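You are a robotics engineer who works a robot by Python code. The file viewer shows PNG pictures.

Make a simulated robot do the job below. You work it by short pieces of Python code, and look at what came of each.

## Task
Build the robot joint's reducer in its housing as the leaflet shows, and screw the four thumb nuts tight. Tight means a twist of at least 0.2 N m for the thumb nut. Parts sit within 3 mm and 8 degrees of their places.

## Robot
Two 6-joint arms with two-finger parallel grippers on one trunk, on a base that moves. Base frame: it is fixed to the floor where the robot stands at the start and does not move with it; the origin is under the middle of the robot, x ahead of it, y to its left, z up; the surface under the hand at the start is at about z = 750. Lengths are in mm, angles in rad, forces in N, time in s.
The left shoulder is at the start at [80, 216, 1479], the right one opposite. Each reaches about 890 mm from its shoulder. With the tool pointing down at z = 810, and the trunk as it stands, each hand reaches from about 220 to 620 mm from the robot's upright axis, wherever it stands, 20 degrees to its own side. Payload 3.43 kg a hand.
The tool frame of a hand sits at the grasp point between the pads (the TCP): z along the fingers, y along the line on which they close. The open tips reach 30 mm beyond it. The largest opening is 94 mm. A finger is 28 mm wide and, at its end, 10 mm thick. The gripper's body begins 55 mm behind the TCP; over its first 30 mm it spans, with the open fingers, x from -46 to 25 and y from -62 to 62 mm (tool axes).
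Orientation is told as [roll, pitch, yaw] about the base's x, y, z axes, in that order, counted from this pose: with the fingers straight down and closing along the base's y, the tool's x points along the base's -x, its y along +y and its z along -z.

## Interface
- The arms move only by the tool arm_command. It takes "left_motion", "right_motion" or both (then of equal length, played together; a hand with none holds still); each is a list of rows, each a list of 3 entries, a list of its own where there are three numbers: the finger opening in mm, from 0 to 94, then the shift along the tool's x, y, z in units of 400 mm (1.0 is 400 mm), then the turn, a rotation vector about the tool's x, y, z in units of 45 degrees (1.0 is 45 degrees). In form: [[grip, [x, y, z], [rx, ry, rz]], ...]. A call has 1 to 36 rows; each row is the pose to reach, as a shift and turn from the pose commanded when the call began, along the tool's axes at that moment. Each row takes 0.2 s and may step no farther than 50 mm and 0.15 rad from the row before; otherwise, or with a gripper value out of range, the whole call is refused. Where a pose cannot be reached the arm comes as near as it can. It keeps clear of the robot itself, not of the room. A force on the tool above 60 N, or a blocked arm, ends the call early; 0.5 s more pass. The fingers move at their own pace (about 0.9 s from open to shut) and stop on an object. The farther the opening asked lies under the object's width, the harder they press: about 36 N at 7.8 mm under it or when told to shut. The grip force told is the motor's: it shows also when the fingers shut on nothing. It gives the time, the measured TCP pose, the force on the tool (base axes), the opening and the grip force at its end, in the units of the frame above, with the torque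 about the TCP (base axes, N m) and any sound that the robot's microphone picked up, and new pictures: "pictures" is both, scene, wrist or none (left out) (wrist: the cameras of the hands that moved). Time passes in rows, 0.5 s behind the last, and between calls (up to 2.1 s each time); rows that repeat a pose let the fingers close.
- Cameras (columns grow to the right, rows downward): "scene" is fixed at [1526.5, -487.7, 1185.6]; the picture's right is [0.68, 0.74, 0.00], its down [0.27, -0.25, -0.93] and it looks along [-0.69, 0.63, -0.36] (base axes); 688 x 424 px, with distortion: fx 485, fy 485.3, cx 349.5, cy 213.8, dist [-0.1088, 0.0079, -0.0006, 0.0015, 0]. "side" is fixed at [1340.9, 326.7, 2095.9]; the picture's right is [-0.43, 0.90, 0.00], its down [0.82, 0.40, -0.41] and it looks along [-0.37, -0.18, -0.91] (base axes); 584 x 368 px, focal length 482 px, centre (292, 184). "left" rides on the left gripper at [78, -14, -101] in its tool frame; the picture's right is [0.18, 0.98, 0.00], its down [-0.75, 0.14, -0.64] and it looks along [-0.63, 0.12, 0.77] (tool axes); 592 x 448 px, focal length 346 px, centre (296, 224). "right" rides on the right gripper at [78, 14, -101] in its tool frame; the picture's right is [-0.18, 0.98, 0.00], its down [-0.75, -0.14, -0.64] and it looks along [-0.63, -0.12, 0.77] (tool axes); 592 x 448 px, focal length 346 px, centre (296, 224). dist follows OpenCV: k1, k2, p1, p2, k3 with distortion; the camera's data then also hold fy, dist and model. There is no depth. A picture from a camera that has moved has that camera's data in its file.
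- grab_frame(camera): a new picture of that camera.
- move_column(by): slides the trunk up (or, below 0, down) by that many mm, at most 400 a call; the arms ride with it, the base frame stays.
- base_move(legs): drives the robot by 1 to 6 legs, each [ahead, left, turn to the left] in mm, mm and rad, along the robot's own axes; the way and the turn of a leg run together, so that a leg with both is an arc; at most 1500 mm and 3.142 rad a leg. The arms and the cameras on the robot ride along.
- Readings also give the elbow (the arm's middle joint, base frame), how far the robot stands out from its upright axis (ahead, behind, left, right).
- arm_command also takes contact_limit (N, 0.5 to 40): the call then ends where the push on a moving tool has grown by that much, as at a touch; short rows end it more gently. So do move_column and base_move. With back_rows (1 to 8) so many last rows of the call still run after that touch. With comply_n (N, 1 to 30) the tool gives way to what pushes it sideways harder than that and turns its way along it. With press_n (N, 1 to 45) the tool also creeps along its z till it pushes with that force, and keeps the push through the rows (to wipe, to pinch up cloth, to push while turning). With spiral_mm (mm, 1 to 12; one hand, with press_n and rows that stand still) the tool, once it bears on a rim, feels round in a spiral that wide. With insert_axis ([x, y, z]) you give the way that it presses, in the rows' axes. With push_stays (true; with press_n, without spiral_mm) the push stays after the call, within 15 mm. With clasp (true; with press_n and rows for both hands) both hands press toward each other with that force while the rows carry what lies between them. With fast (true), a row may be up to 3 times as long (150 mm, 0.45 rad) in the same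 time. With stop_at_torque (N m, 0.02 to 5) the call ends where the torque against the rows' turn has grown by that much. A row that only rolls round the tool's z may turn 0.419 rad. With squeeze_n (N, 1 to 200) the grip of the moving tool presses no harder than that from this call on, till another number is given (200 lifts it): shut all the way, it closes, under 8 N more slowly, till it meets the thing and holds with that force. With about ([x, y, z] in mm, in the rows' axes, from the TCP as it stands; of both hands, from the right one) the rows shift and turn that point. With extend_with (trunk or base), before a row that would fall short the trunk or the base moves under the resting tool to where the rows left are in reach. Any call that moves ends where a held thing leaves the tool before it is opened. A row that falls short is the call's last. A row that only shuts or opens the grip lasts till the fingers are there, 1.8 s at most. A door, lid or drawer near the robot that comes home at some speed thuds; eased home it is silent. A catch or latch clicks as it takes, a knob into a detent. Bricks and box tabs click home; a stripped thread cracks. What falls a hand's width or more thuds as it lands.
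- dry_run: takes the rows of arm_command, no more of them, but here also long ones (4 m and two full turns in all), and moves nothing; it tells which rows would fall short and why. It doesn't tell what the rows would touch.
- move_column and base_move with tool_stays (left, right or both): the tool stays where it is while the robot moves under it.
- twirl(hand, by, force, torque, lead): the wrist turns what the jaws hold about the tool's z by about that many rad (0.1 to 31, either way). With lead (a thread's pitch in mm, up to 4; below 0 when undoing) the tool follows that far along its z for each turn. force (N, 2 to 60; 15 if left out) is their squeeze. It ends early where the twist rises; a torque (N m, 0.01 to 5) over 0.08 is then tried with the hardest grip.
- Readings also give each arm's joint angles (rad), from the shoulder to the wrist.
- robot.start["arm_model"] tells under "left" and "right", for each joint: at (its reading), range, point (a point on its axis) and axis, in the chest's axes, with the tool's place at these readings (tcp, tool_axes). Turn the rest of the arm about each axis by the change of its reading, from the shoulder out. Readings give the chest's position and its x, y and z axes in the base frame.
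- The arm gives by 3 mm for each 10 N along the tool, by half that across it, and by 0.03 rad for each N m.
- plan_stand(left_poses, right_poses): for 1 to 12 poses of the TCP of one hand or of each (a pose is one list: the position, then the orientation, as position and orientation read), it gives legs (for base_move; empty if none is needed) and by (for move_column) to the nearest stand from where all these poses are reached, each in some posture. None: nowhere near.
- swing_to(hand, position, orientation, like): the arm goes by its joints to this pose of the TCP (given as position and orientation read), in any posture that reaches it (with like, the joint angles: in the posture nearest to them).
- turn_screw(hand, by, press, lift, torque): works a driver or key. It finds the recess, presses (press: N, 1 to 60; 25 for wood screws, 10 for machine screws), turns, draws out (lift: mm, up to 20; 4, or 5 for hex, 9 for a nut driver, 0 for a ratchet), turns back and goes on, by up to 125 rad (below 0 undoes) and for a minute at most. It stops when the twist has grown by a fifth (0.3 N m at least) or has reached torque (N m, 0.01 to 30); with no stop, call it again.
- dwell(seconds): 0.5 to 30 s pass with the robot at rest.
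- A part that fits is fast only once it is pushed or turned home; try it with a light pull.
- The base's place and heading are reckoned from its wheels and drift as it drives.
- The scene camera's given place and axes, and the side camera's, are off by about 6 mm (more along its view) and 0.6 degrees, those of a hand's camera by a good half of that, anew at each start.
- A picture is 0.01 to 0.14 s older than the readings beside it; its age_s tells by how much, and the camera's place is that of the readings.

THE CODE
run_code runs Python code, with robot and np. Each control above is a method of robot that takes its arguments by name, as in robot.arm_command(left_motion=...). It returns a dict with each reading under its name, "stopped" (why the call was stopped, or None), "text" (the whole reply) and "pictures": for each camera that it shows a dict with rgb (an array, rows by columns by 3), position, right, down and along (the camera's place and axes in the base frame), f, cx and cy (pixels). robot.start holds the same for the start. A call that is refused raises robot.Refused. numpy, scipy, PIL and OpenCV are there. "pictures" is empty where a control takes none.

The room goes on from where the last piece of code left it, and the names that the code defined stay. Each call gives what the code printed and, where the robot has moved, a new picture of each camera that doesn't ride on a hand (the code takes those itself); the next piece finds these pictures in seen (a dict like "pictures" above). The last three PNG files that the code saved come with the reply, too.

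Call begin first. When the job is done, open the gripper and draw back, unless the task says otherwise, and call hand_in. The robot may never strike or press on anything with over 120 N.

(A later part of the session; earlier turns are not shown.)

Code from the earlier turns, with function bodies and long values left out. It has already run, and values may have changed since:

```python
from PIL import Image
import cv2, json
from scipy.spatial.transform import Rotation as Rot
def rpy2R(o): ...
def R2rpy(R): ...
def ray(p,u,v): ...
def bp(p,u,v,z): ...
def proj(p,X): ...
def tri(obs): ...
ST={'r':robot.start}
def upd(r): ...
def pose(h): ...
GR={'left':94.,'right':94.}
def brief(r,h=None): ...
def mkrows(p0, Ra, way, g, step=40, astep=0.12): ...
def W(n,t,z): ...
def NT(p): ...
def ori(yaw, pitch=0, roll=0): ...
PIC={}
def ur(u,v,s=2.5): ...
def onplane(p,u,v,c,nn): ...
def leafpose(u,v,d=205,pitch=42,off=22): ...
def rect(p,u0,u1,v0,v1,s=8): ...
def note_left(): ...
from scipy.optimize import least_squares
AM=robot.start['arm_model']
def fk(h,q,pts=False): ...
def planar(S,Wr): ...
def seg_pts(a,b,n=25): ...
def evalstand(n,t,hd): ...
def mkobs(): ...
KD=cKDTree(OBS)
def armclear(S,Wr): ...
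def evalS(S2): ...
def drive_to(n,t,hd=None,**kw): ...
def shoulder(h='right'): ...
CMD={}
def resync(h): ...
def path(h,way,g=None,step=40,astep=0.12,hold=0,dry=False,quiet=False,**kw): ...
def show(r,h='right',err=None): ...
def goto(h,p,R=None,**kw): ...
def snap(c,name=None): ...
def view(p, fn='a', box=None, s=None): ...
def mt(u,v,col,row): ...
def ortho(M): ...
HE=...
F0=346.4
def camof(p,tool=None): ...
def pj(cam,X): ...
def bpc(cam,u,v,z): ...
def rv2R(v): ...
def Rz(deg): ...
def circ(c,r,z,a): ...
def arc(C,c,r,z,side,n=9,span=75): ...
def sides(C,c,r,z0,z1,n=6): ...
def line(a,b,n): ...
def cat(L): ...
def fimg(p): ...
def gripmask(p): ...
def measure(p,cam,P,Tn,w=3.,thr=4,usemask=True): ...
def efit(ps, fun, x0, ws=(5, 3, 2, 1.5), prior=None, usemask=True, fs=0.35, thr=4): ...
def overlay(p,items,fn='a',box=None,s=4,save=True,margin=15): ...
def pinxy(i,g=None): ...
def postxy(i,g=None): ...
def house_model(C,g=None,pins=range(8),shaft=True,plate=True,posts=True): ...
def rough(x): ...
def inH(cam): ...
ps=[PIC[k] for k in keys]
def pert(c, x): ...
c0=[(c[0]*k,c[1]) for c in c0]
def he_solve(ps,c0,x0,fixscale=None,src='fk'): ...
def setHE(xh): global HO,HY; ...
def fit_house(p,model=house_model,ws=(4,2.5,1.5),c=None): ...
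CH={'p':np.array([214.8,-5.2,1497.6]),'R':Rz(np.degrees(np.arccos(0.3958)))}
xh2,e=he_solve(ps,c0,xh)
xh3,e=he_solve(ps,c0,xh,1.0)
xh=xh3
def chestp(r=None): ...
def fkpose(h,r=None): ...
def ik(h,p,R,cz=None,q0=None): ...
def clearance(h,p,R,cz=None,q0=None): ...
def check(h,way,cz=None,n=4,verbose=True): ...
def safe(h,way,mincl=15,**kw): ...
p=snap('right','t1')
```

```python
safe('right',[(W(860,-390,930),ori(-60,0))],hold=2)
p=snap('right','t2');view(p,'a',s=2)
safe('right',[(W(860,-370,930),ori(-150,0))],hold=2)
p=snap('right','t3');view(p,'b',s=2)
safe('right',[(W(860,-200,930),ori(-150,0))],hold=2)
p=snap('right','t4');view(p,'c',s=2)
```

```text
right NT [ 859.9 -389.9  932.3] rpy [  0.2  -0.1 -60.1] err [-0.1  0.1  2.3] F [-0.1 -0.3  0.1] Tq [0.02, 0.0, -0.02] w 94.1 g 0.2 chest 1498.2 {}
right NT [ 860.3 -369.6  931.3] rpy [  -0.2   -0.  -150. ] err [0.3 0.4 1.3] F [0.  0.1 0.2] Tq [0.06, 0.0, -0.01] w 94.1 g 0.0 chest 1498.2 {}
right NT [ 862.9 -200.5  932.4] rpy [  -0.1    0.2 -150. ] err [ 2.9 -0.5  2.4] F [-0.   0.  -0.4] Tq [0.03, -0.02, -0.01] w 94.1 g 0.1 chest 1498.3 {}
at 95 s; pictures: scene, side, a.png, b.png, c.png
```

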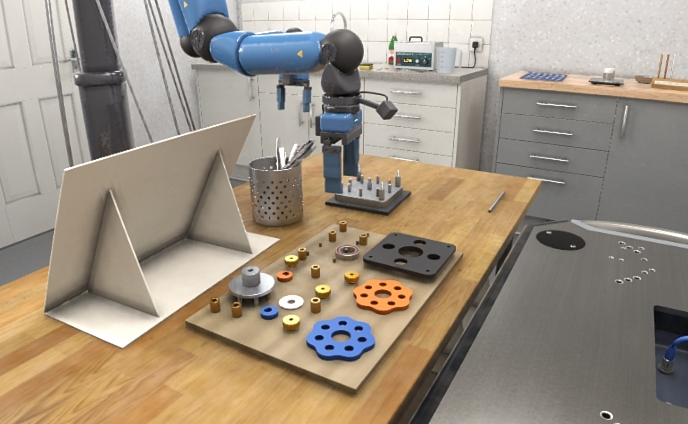

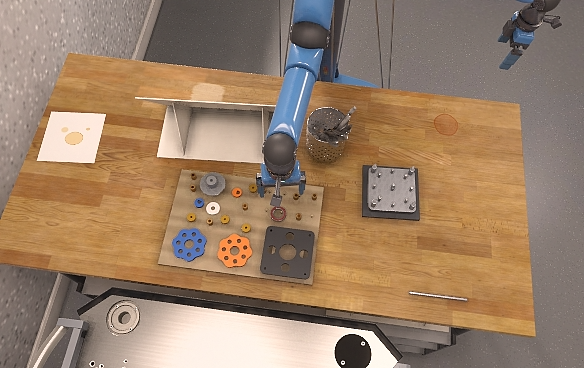

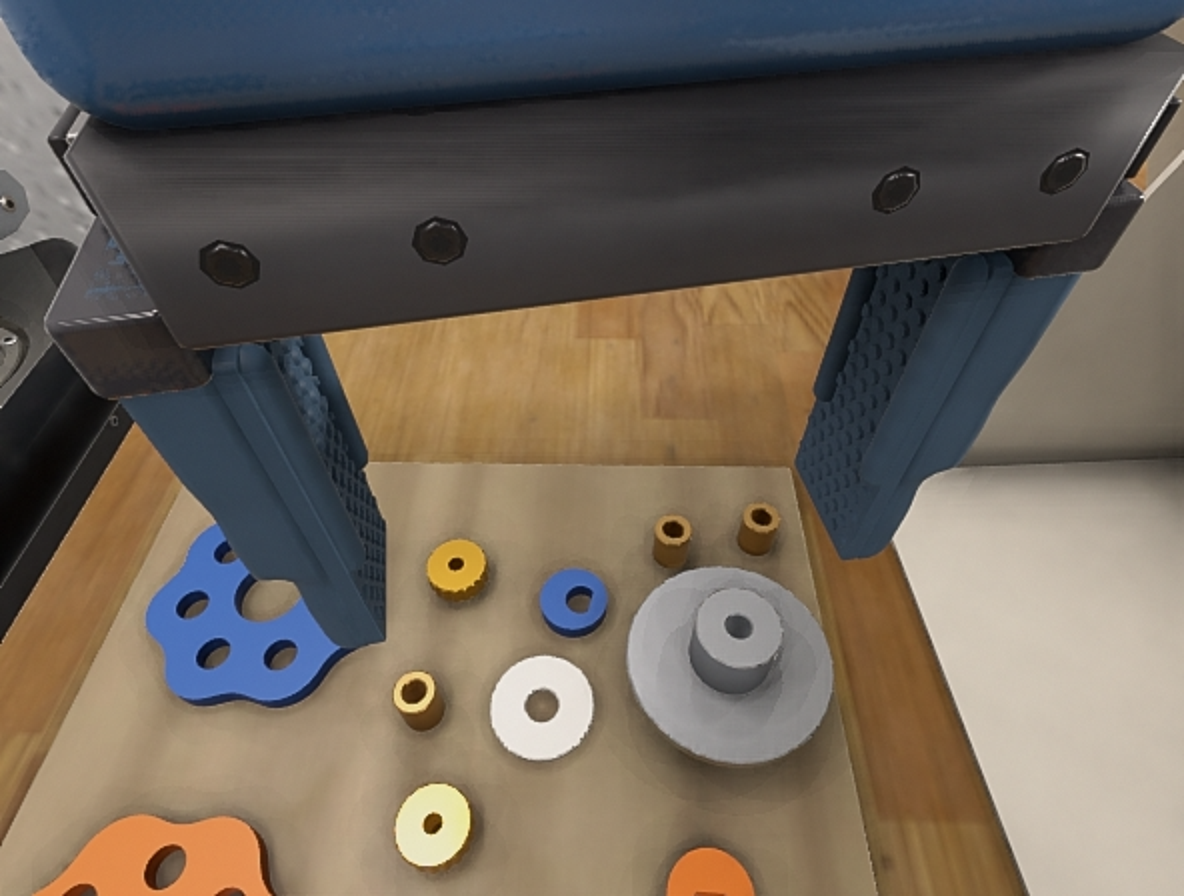

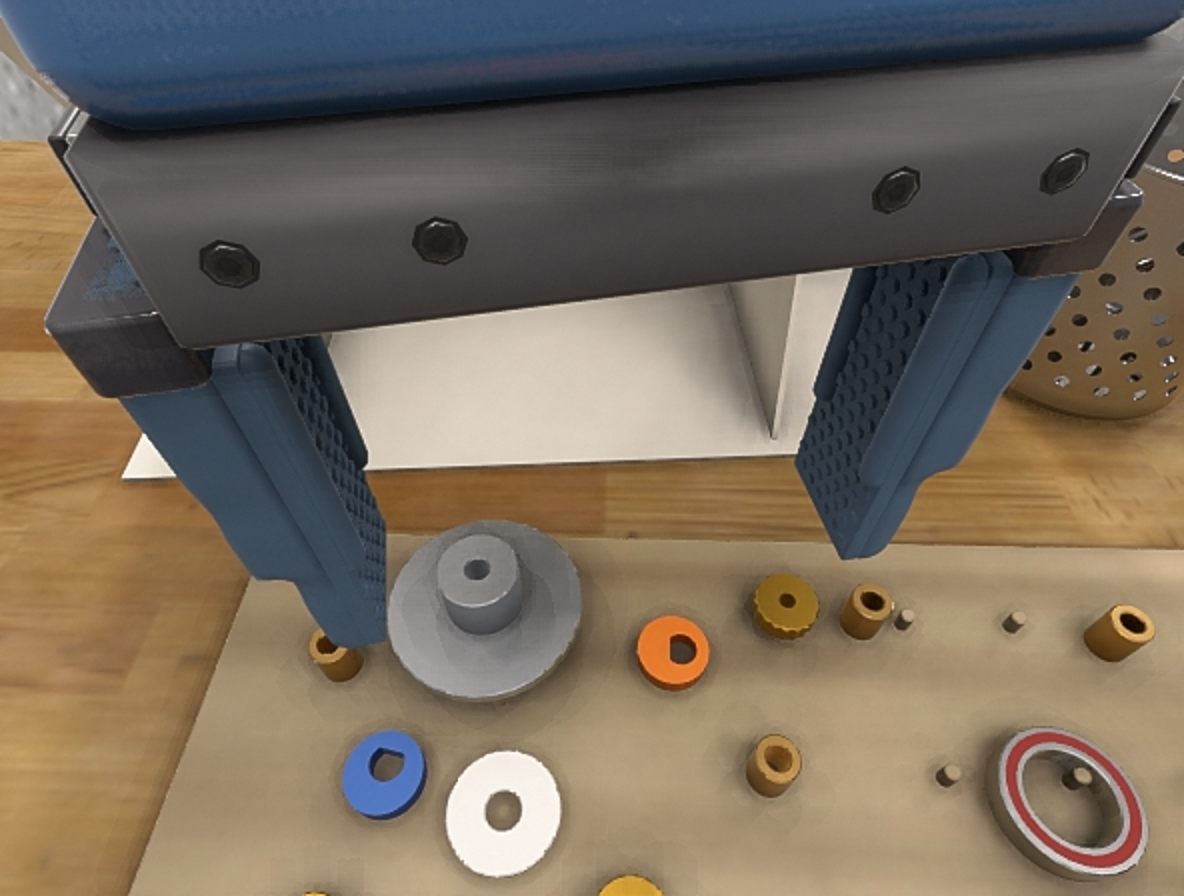

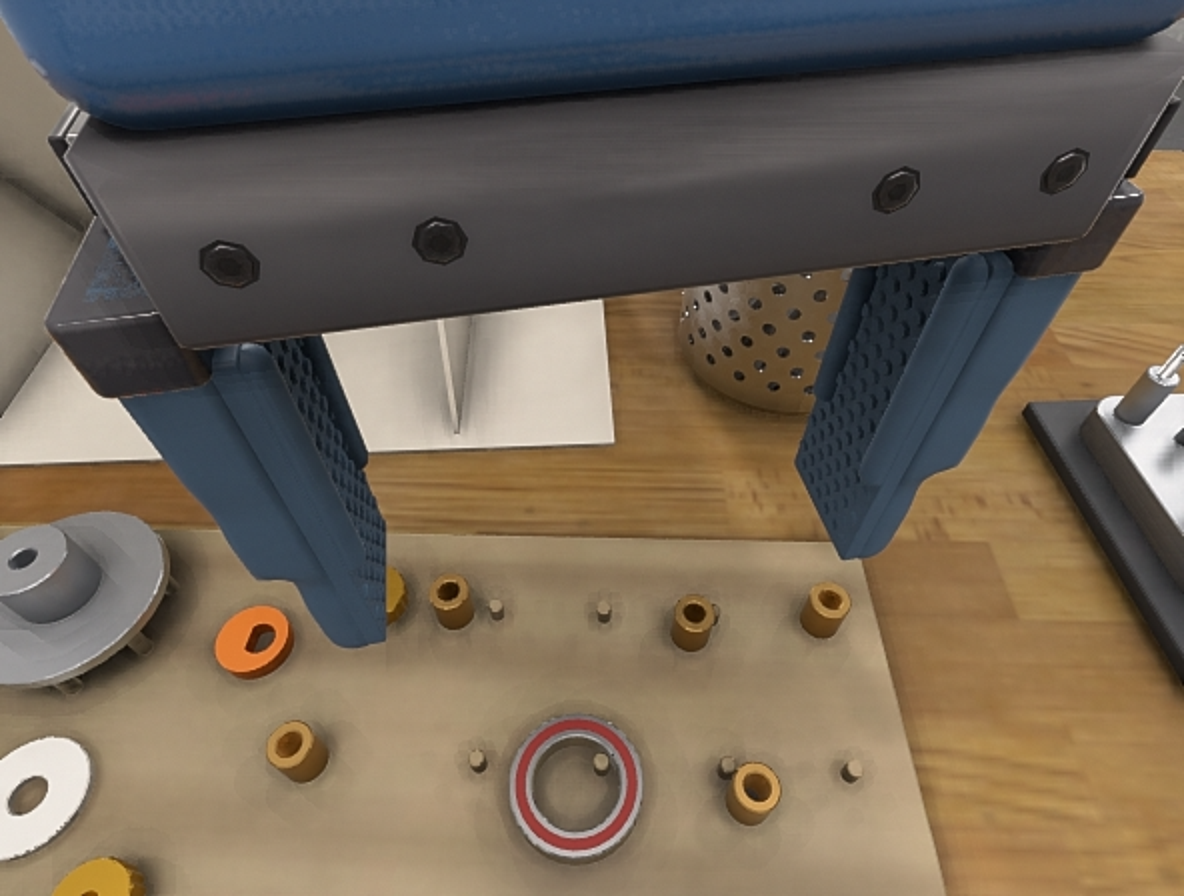

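```python
def tric(ob):
    A=np.zeros((3,3));b=np.zeros(3);L=[]
    for k,u,v,s in ob:
        C,Rc=camof(PIC[k]);u,v=ur(u,v,s);d=Rc@[(u-296)/F0,(v-224)/F0,1];d/=np.linalg.norm(d);M=np.eye(3)-np.outer(d,d);A+=M;b+=M@C;L.append((C,d))
    X=np.linalg.solve(A,b);return X,[round(float(np.linalg.norm(np.cross(X-C,d))),1) for C,d in L]
O={'r1':[('t2',761,518,2)],'r2':[('t2',673,528,2),('t1',1381,942,2.5)],
'r3':[('t3',872,600,2),('t4',450,588,2)],'r4':[('t3',1132,623,2),('t4',694,610,2)],'r5':[('t4',829,599,2)],
'r6':[('t3',777,758,2),('t4',290,742,2),('t0',1402,1049,2.5)],'r7':[('t4',756,785,2),('t0',774,1107,2.5)],'r8':[('t1',933,778,2.5),('t2',415,691,2)],
'n1':[('t3',787,600,2)],'n2':[('t1',1079,732,2.5),('t2',456,563,2)],'n3':[('t1',843,884,2.5),('t2',432,822,2),('t0',1449,846,2.5)],'n4':[('t1',611,941,2.5),('t0',1213,822,2.5)],
'hub':[('t1',1346,1084,2.5),('t2',738,626,2),('t3',477,569,2),('t4',22,558,2)],'camO':[('t3',673,648,2),('t4',252,638,2)],'camB':[('t1',1168,882,2.5),('t2',573,598,2),('t3',383,771,2)],
'wash':[('t1',1028,929,2.5),('t2',541,705,2),('t3',503,811,2),('t4',27,796,2)],'bear':[('t3',1073,799,2),('t4',576,783,2)],
'discB':[('t1',910,611,2.5),('t2',270,596,2)],'discO':[('t1',596,745,2.5),('t0',1163,640,2.5)],'cover':[('t0',767,720,2.5),('t1',93,992,2.5)],
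'chole':[('t0',889,569,2.5),('t1',285,754,2.5)],'chole2':[('t0',986,858,2.5),('t1',341,1081,2.5)],
'g0':[('t3',906,616,2),('t4',496,605,2)],'g1':[('t3',1016,617,2),('t4',604,607,2)],'g4':[('t3',950,772,2),('t4',476,757,2)],'g5':[('t3',1080,776,2),('t4',601,762,2)],
'standfoot':[('t3',773,437,2),('t4',457,432,2)]}
PP={}
for k,o in O.items():
    if len(o)>1: X,e=tric(o);PP[k]=X;print(k,NT(X).round(1),e)
```

```text
r2 [ 832.1 -472.   787.2] [0.1, 0.1]
r3 [ 808.4 -263.2  782.1] [0.4, 0.4]
r4 [ 816.3 -165.2  782.6] [0.4, 0.4]
r6 [ 870.2 -309.5  782.8] [1.3, 0.0, 1.3]
r7 [ 881.7 -149.4  786.5] [0.5, 0.5]
r8 [ 926.9 -398.7  792.6] [0.1, 0.1]
n2 [ 922.9 -457.   781.4] [0.1, 0.1]
n3 [ 918.3 -361.2  776.7] [0.5, 1.0, 1.1]
n4 [ 937.  -295.8  775.4] [0.5, 0.5]
hub [ 815.5 -416.   812.5] [0.9, 0.7, 0.4, 0.9]
camO [ 826.1 -342.2  771.3] [1.0, 1.0]
camB [ 873.7 -446.3  773.2] [0.2, 0.3, 0.1]
wash [ 884.7 -404.   766.8] [0.4, 0.2, 0.8, 1.1]
bear [ 878.4 -209.6  774.8] [0.8, 0.8]
discB [ 993.6 -439.4  784.9] [1.0, 1.0]
discO [1008.9 -317.8  766.6] [0.5, 0.5]
cover [ 991.7 -165.8  777.7] [0.3, 0.3]
chole [1048.8 -222.4  778.2] [0.3, 0.3]
chole2 [ 935.8 -222.4  777.8] [0.4, 0.4]
g0 [ 809.1 -245.8  769.8] [0.6, 0.6]
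g1 [ 808.6 -200.7  769.4] [0.8, 0.8]
g4 [ 869.2 -246.2  769.8] [0.7, 0.7]
g5 [ 869.8 -201.   770.1] [0.9, 0.9]
standfoot [ 699.  -281.   753.6] [1.0, 1.0]
at 95 s; pictures: none, as the robot has not moved
```

```python
def grip(h,g,**kw):
    GR[h]=g;r=upd(robot.arm_command(**{h+'_motion':[[float(g),[0,0,0],[0,0,0]]]},**kw));return r
camT=HE['right']
def bpy(u,v,y,cam=None):
    cam=cam or HE['right'];d=cam[1]@np.array([(u-296)/F0,(v-224)/F0,1]);return cam[0]+d*(y-cam[0][1])/d[1]
for (u,v,y) in [(482,802,47),(482,650,47),(1052,697,-47),(995,580,-47)]: print(bpy(*ur(u,v),y))
safe('right',[(W(830,40,900),ori(-60))],hold=1)
ims=[]
for g in (60,30,0):
    r=grip('right',g);p=snap('right',f'g{g}');print(r['right_width'],r['right_grasp_force'])
    ims.append(cv2.resize(np.ascontiguousarray(p['rgb'][::-1,::-1][140:340,170:450]),None,fx=4,fy=4,interpolation=cv2.INTER_CUBIC))
for im,f in zip(ims,'abc'): Image.fromarray(im).save(f+'.png')
```

```text
[15.681 47.    25.207]
[-12.372  47.     24.328]
[ 14.149 -47.     25.479]
[-11.687 -47.     25.749]
right NT [830.5  40.6 903.2] rpy [  0.1  -0.1 -59.9] err [0.5 0.6 3.2] F [-0.   0.3  0. ] Tq [0.02, 0.0, -0.04] w 94.1 g 0.0 chest 1498.3 {}
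59.8 0.1
30.0 0.1
0.3 28.2
at 101 s; pictures: scene, side, a.png, b.png, c.png
```

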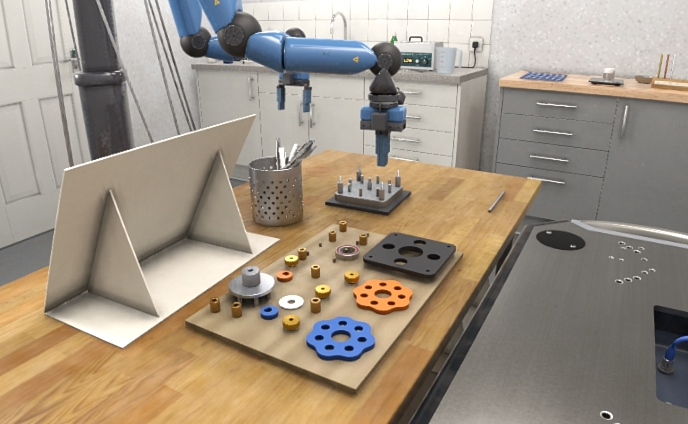

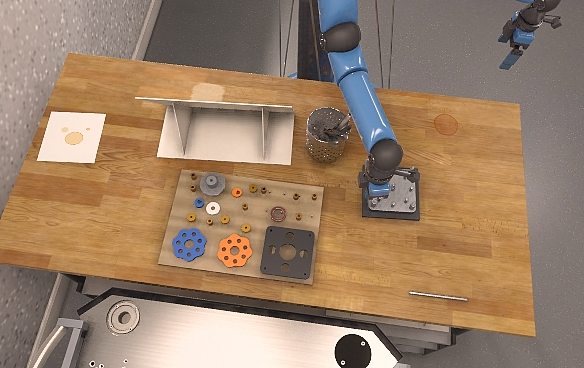

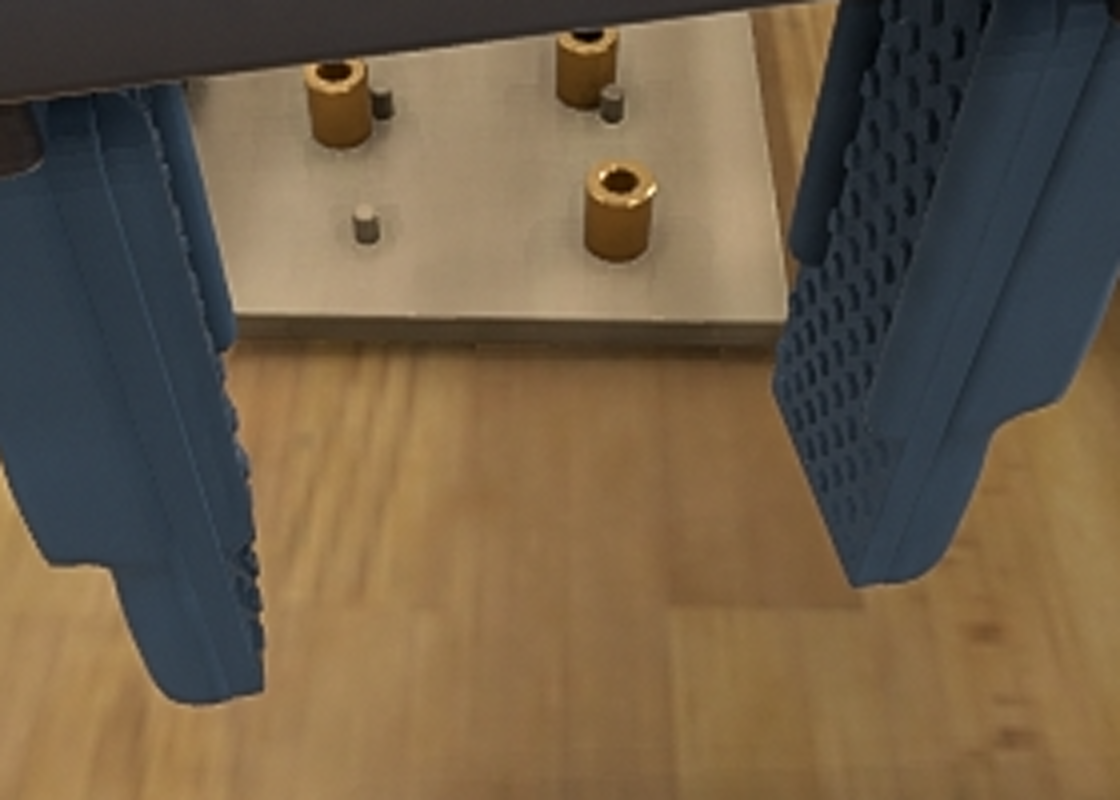

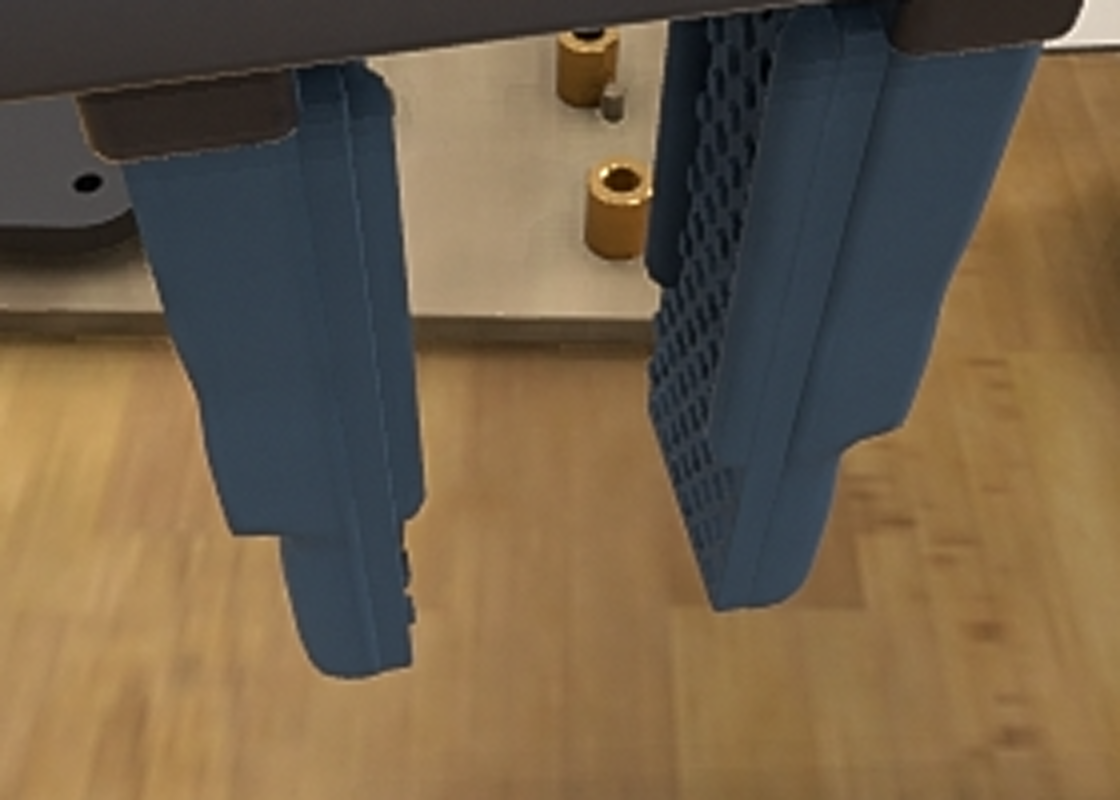

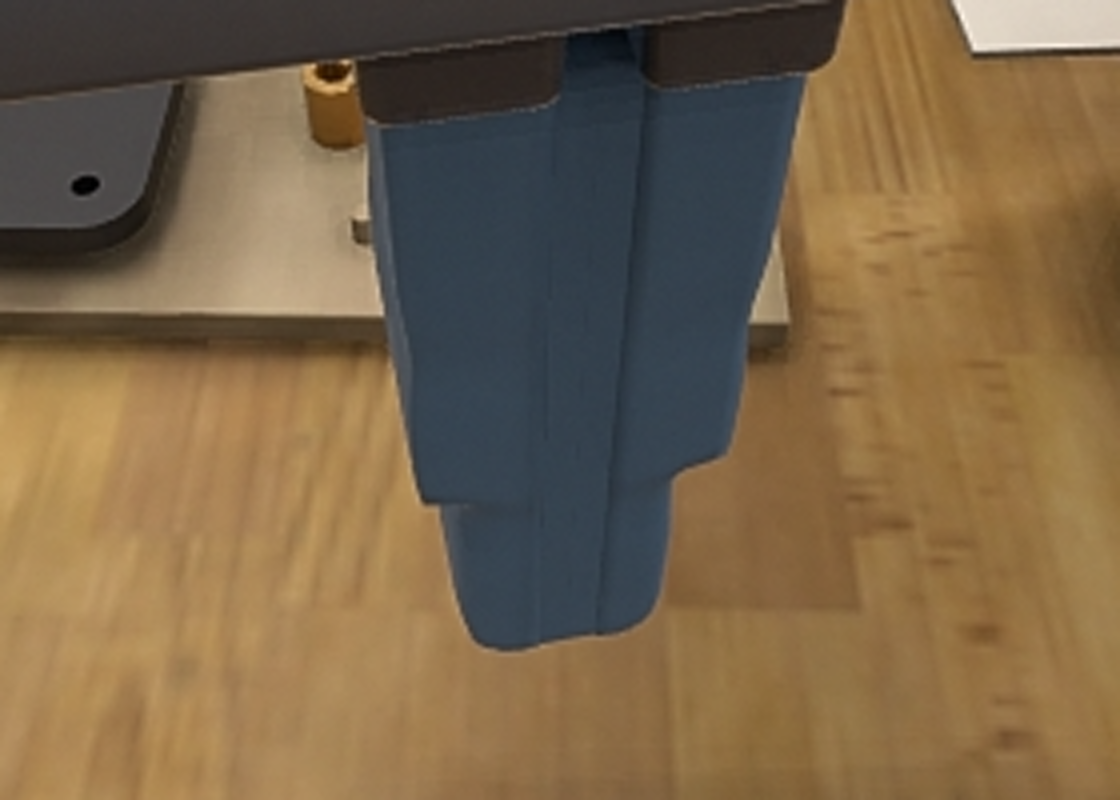

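```python
def corner(L,sg):
    def res(x): return np.concatenate([pj(HE['right'],[x[0],sg*w/2+x[1],x[2]])-[592-u,448-v] for w,u,v in L])
    s=least_squares(res,[14,0,30]);return s.x.round(2),np.abs(s.fun).max().round(2)
print(corner([(94.1,192.8,320.8),(59.8,235.75,312.75),(30,272.75,306.25)],1))
print(corner([(94.1,420.8,278.8),(59.8,383.25,286.75),(30,349,292.5)],-1))
print(corner([(94.1,398,232),(59.8,363,236.25),(30,332.25,240.75)],-1))
grip('right',20)
safe('right',[(W(800,-40,860),ori(-60)),(W(800,-40,800),None)],hold=1)
r=goto('right',W(800,-40,772),step=3,contact_limit=2.5)
print(r['text'])
r=upd(robot.dwell(seconds=0.5));show(r)
```

```text
(array([13.69,  0.83, 28.69]), np.float64(0.51))
(array([12.91, -1.57, 28.81]), np.float64(0.98))
(array([-13.41,  -0.95,  27.52]), np.float64(0.75))
right NT [800.9 -39.4 802.8] rpy [  0.1  -0.1 -59.9] err [0.9 0.6 2.8] F [0.1 0.7 0.2] Tq [-0.01, -0.01, -0.02] w 20.2 g 0.0 chest 1498.1 {}
right NT [801.2 -38.4 780.3] rpy [  0.1  -0.1 -59.8] err [1.2 1.6 8.3] F [ 0.  -0.3  1.6] Tq [-0.01, 0.0, 0.02] w 20.2 g 0.3 chest 1498.1 {'stopped': "stopped in row 10 (right hand): the force on the tool changed by as much as was asked; the commanded pose now lies on the row's line, as far along as the tool got", 'stopped in row 10 (right hand)': "the force on the tool changed by as much as was asked; the commanded pose now lies on the row's line, as far along as the tool got"}
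time: 106.2
left_position: [167.7, 496.0, 930.1]
left_orientation: [-0.001, -0.082, -1.257]
left_contact_force: [0.3, -0.2, 0.5]
left_wrist_torque: [0.02, 0.02, -0.01]
left_width: 94.1
left_grasp_force: 0.1
left_joint angles: [0.098, 0.061, 0.0, 1.616, 0.049, -1.745, -2.51]
left_elbow: [67.0, 208.5, 1137.3]
right_position: [771.4, 213.4, 780.3]
right_orientation: [0.0, -0.003, -1.045]
right_contact_force: [0.1, -0.3, 1.6]
right_wrist_torque: [-0.01, 0.0, 0.02]
right_width: 20.2
right_grasp_force: 0.3
right_joint angles: [0.55, 0.271, 0.0, 0.843, -0.002, -1.112, 1.658]
right_elbow: [551.1, 60.8, 1160.3]
right joints allow a turn about the tool's z of: [1.222, -4.538]
trunk travel left (down, up): [-830.0, 10.0]
robot x, y, heading: [212.2, -4.2, 1.161]
stands out: [523.0, 370.0, 340.0, 478.0]
chest position: [213.9, -5.0, 1498.1]
chest axes: [[0.3958, 0.9183, -0.0001], [-0.9183, 0.3958, 0.0], [0.0001, 0.0001, 1.0]]
stopped in row 10 (right hand): the force on the tool changed by as much as was asked; the commanded pose now lies on the row's line, as far along as the tool got
right NT [801.2 -38.4 780.3] rpy [  0.1  -0.1 -59.8] err None F [-0.2 -0.3  1.1] Tq [-0.01, 0.05, 0.02] w 20.0 g 0.5 chest 1498.1 {}
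at 107 s; pictures: scene, side
```

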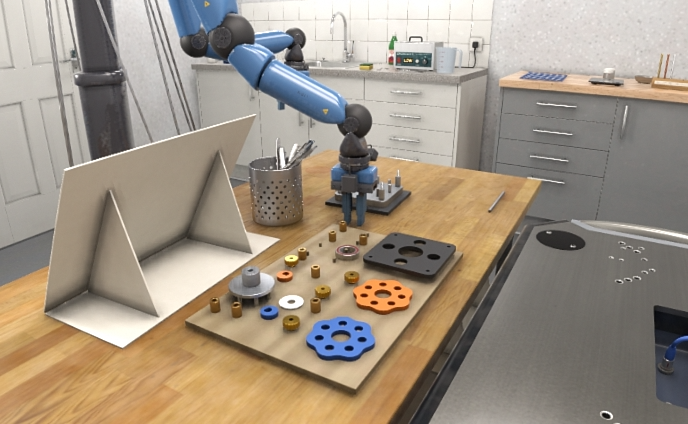

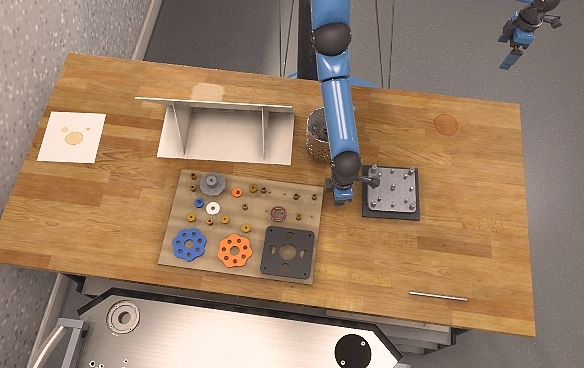

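```python
goto('right',W(800,-40,860),g=94,quiet=True)
safe('right',[(W(930,-165,870),ori(20))],hold=2);p=snap('right','c0');view(p,'a',s=2)
print(check('right',[(W(960,-300,870),ori(5,10))]))
def trunk_to(z):
    by=float(z-chestp()[2])
    z0=chestp()[2];r=upd(robot.move_column(by=by));d=chestp()[2]-z0
    for h in CMD: CMD[h]=(CMD[h][0]+[0,0,d],CMD[h][1])
    print('trunk',chestp()[2],r['stopped'])
    return r
```

```text
right NT [ 928.6 -166.3  869.4] rpy [-0.1  0.1 19.9] err [-1.4 -1.3 -0.6] F [ 0.2 -0.4 -0.3] Tq [0.01, -0.04, 0.0] w 94.1 g 0.0 chest 1498.1 {}
ikerr 0 worst {'upper': 142, 'fore': 100, 'wrist': 226, 'hand': 236, 'cam': 159} q [ 1.11  0.66  0.    0.5   0.01 -0.98 -0.04]
(0, 100)
at 111 s; pictures: scene, side, a.png
```

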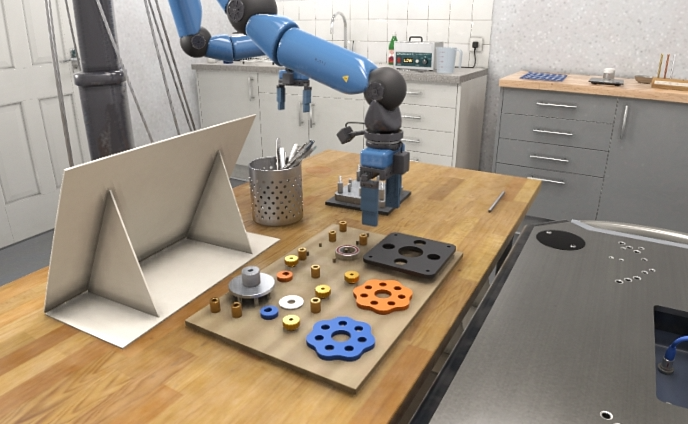

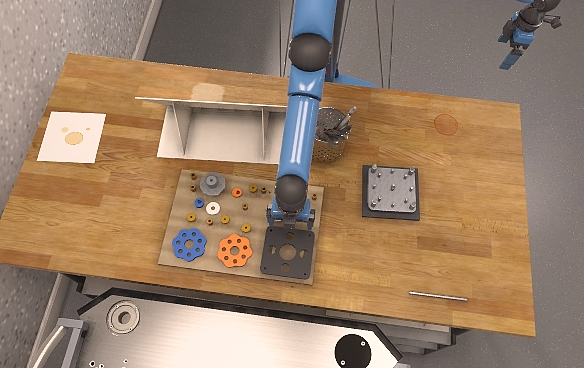

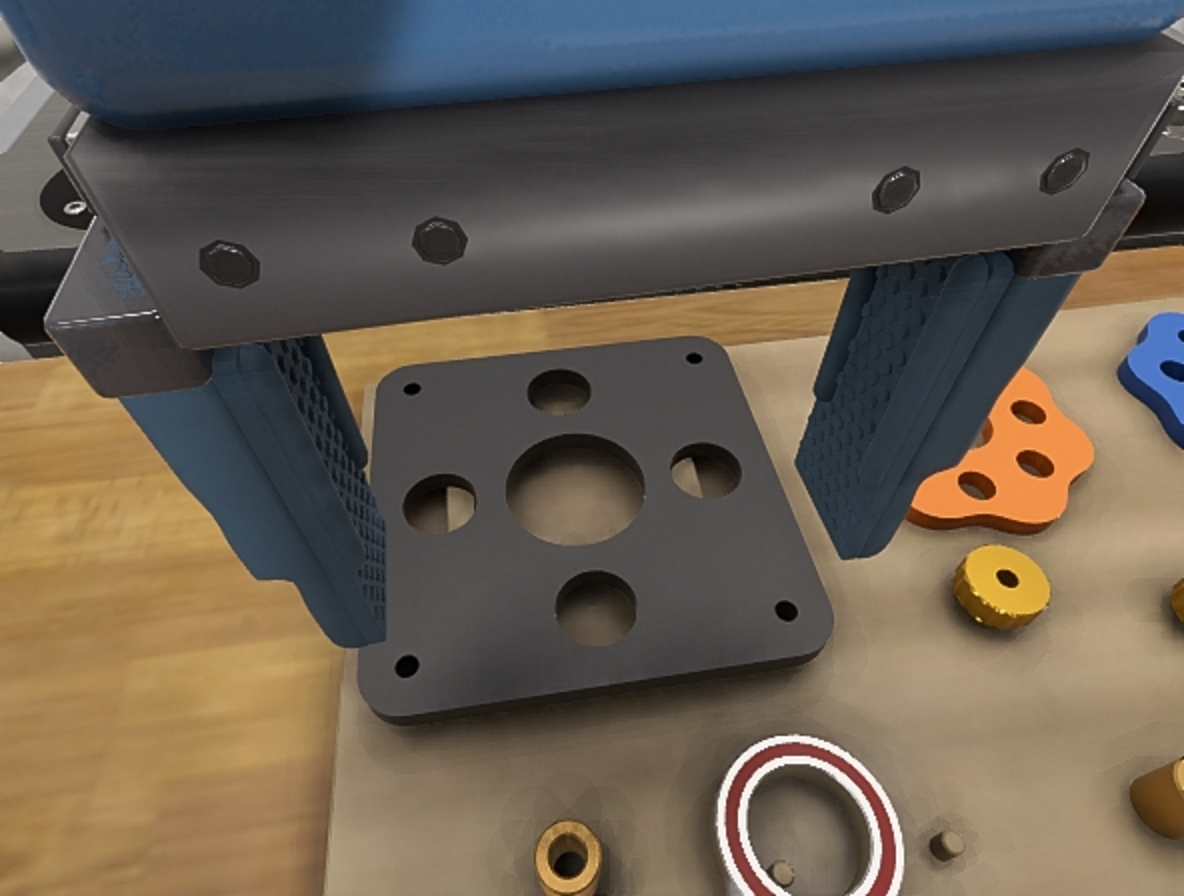

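```python
resync('left')
goto('left',W(300,430,980),ori(20,10),quiet=True)
goto('left',W(360,470,1190),ori(66,45))
safe('right',[(W(965,-310,865),ori(5,10))],hold=2);p=snap('right','d0');view(p,'a',s=2.5)
safe('right',[(W(930,-300,865),ori(-25,10))],hold=2);p=snap('right','d1')
safe('right',[(W(935,-400,880),ori(-10,15))],hold=2);p=snap('right','d2');view(p,'b',s=2.5)
safe('right',[(W(930,-100,900),ori(-10,0)),(W(945,-40,845),ori(-62,5))],hold=2);p=snap('right','c1');view(p,'c',s=2.5)
```

```text
left NT [ 357.3  470.  1190. ] rpy [ -0.1 -45.1  65.9] err [-2.7  0.  -0. ] F [-0.5  0.2  0.6] Tq [-0.02, -0.02, -0.01] w 94.1 g 0.0 chest 1498.1 {}
ikerr 2.0 worst {'upper': 144, 'fore': 102, 'wrist': 228, 'hand': 238, 'cam': 161} q [ 1.12  0.79  0.    0.22  0.01 -0.83 -0.05]
Traceback (most recent call last):
  File "code35", line 5, in <module>
    safe('right',[(W(965,-310,865),ori(5,10))],hold=2);p=snap('right','d0');view(p,'a',s=2.5)
    ~~~~^^^^^^^^^^^^^^^^^^^^^^^^^^^^^^^^^^^^^^^^^^^^^^
  File "code29", line 39, in safe
    check(h,way);raise RuntimeError('unsafe')
                 ^^^^^^^^^^^^^^^^^^^^^^^^^^^^
RuntimeError: unsafe
at 117 s; pictures: scene, side
```

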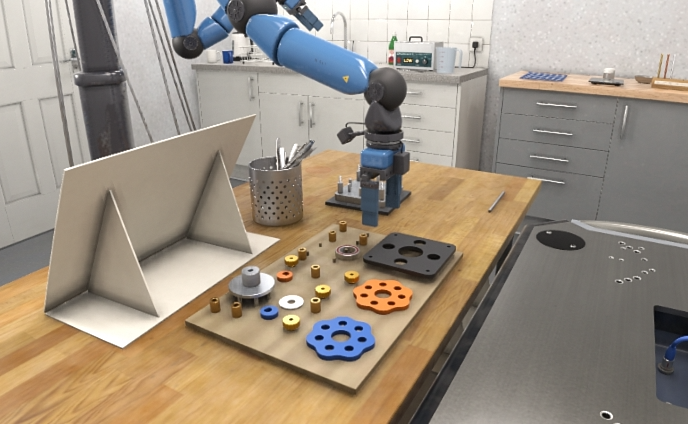

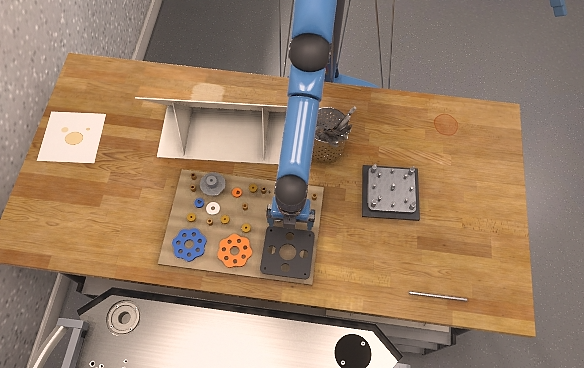

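```python
def trunk_to(z,stay=True):
    z0=chestp()[2];by=float(z-z0)
    if abs(by)<2: return
    if stay:
        e,c,q=clearance('right',*CMD['right'],cz=z)
        assert e<1 and min(c.values())>15,(e,c)
    r=upd(robot.move_column(by=by,**({'tool_stays':'right'} if stay else {})));resync('left');resync('right')
    print('trunk',chestp()[2],r['stopped'],NT(CMD['right'][0]).round(1))
    return r
trunk_to(1420)
safe('right',[(W(975,-310,865),ori(5,5))],hold=2);p=snap('right','d0');view(p,'a',s=2.5)
safe('right',[(W(960,-290,865),ori(-40,5))],hold=2);p=snap('right','d1')
safe('right',[(W(960,-420,875),ori(-10,12))],hold=2);p=snap('right','d2');view(p,'b',s=2.5)
safe('right',[(W(950,-100,900),ori(-10,0)),(W(975,-30,845),ori(-62,5))],hold=2);p=snap('right','c1');view(p,'c',s=2.5)
```

```text
trunk 1419.6 None [ 928.9 -166.3  866.3]
right NT [ 977.6 -309.5  865.6] rpy [ 0.2 -5.   5.1] err [2.6 0.5 0.6] F [ 0.2 -0.6 -0.3] Tq [0.01, -0.01, 0.02] w 94.1 g 0.0 chest 1422.1 {}
right NT [ 959.3 -290.3  865. ] rpy [  0.1  -4.9 -40. ] err [-0.7 -0.3 -0. ] F [ 0.2  0.3 -0.3] Tq [-0.04, 0.02, -0.03] w 94.1 g 0.1 chest 1422.1 {}
right NT [ 961.  -421.4  873.1] rpy [  0.3 -12.   -9.9] err [ 1.  -1.4 -1.9] F [-0.2  0.   0.2] Tq [0.0, 0.0, 0.03] w 94.1 g 0.1 chest 1422.1 {}
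right NT [975.6 -29.  850.4] rpy [  0.2  -4.9 -61.9] err [0.6 1.  5.4] F [-0.2  0.5 -0.2] Tq [-0.03, -0.02, -0.03] w 94.1 g 0.2 chest 1419.1 {}
at 128 s; pictures: scene, side, a.png, b.png, c.png
```

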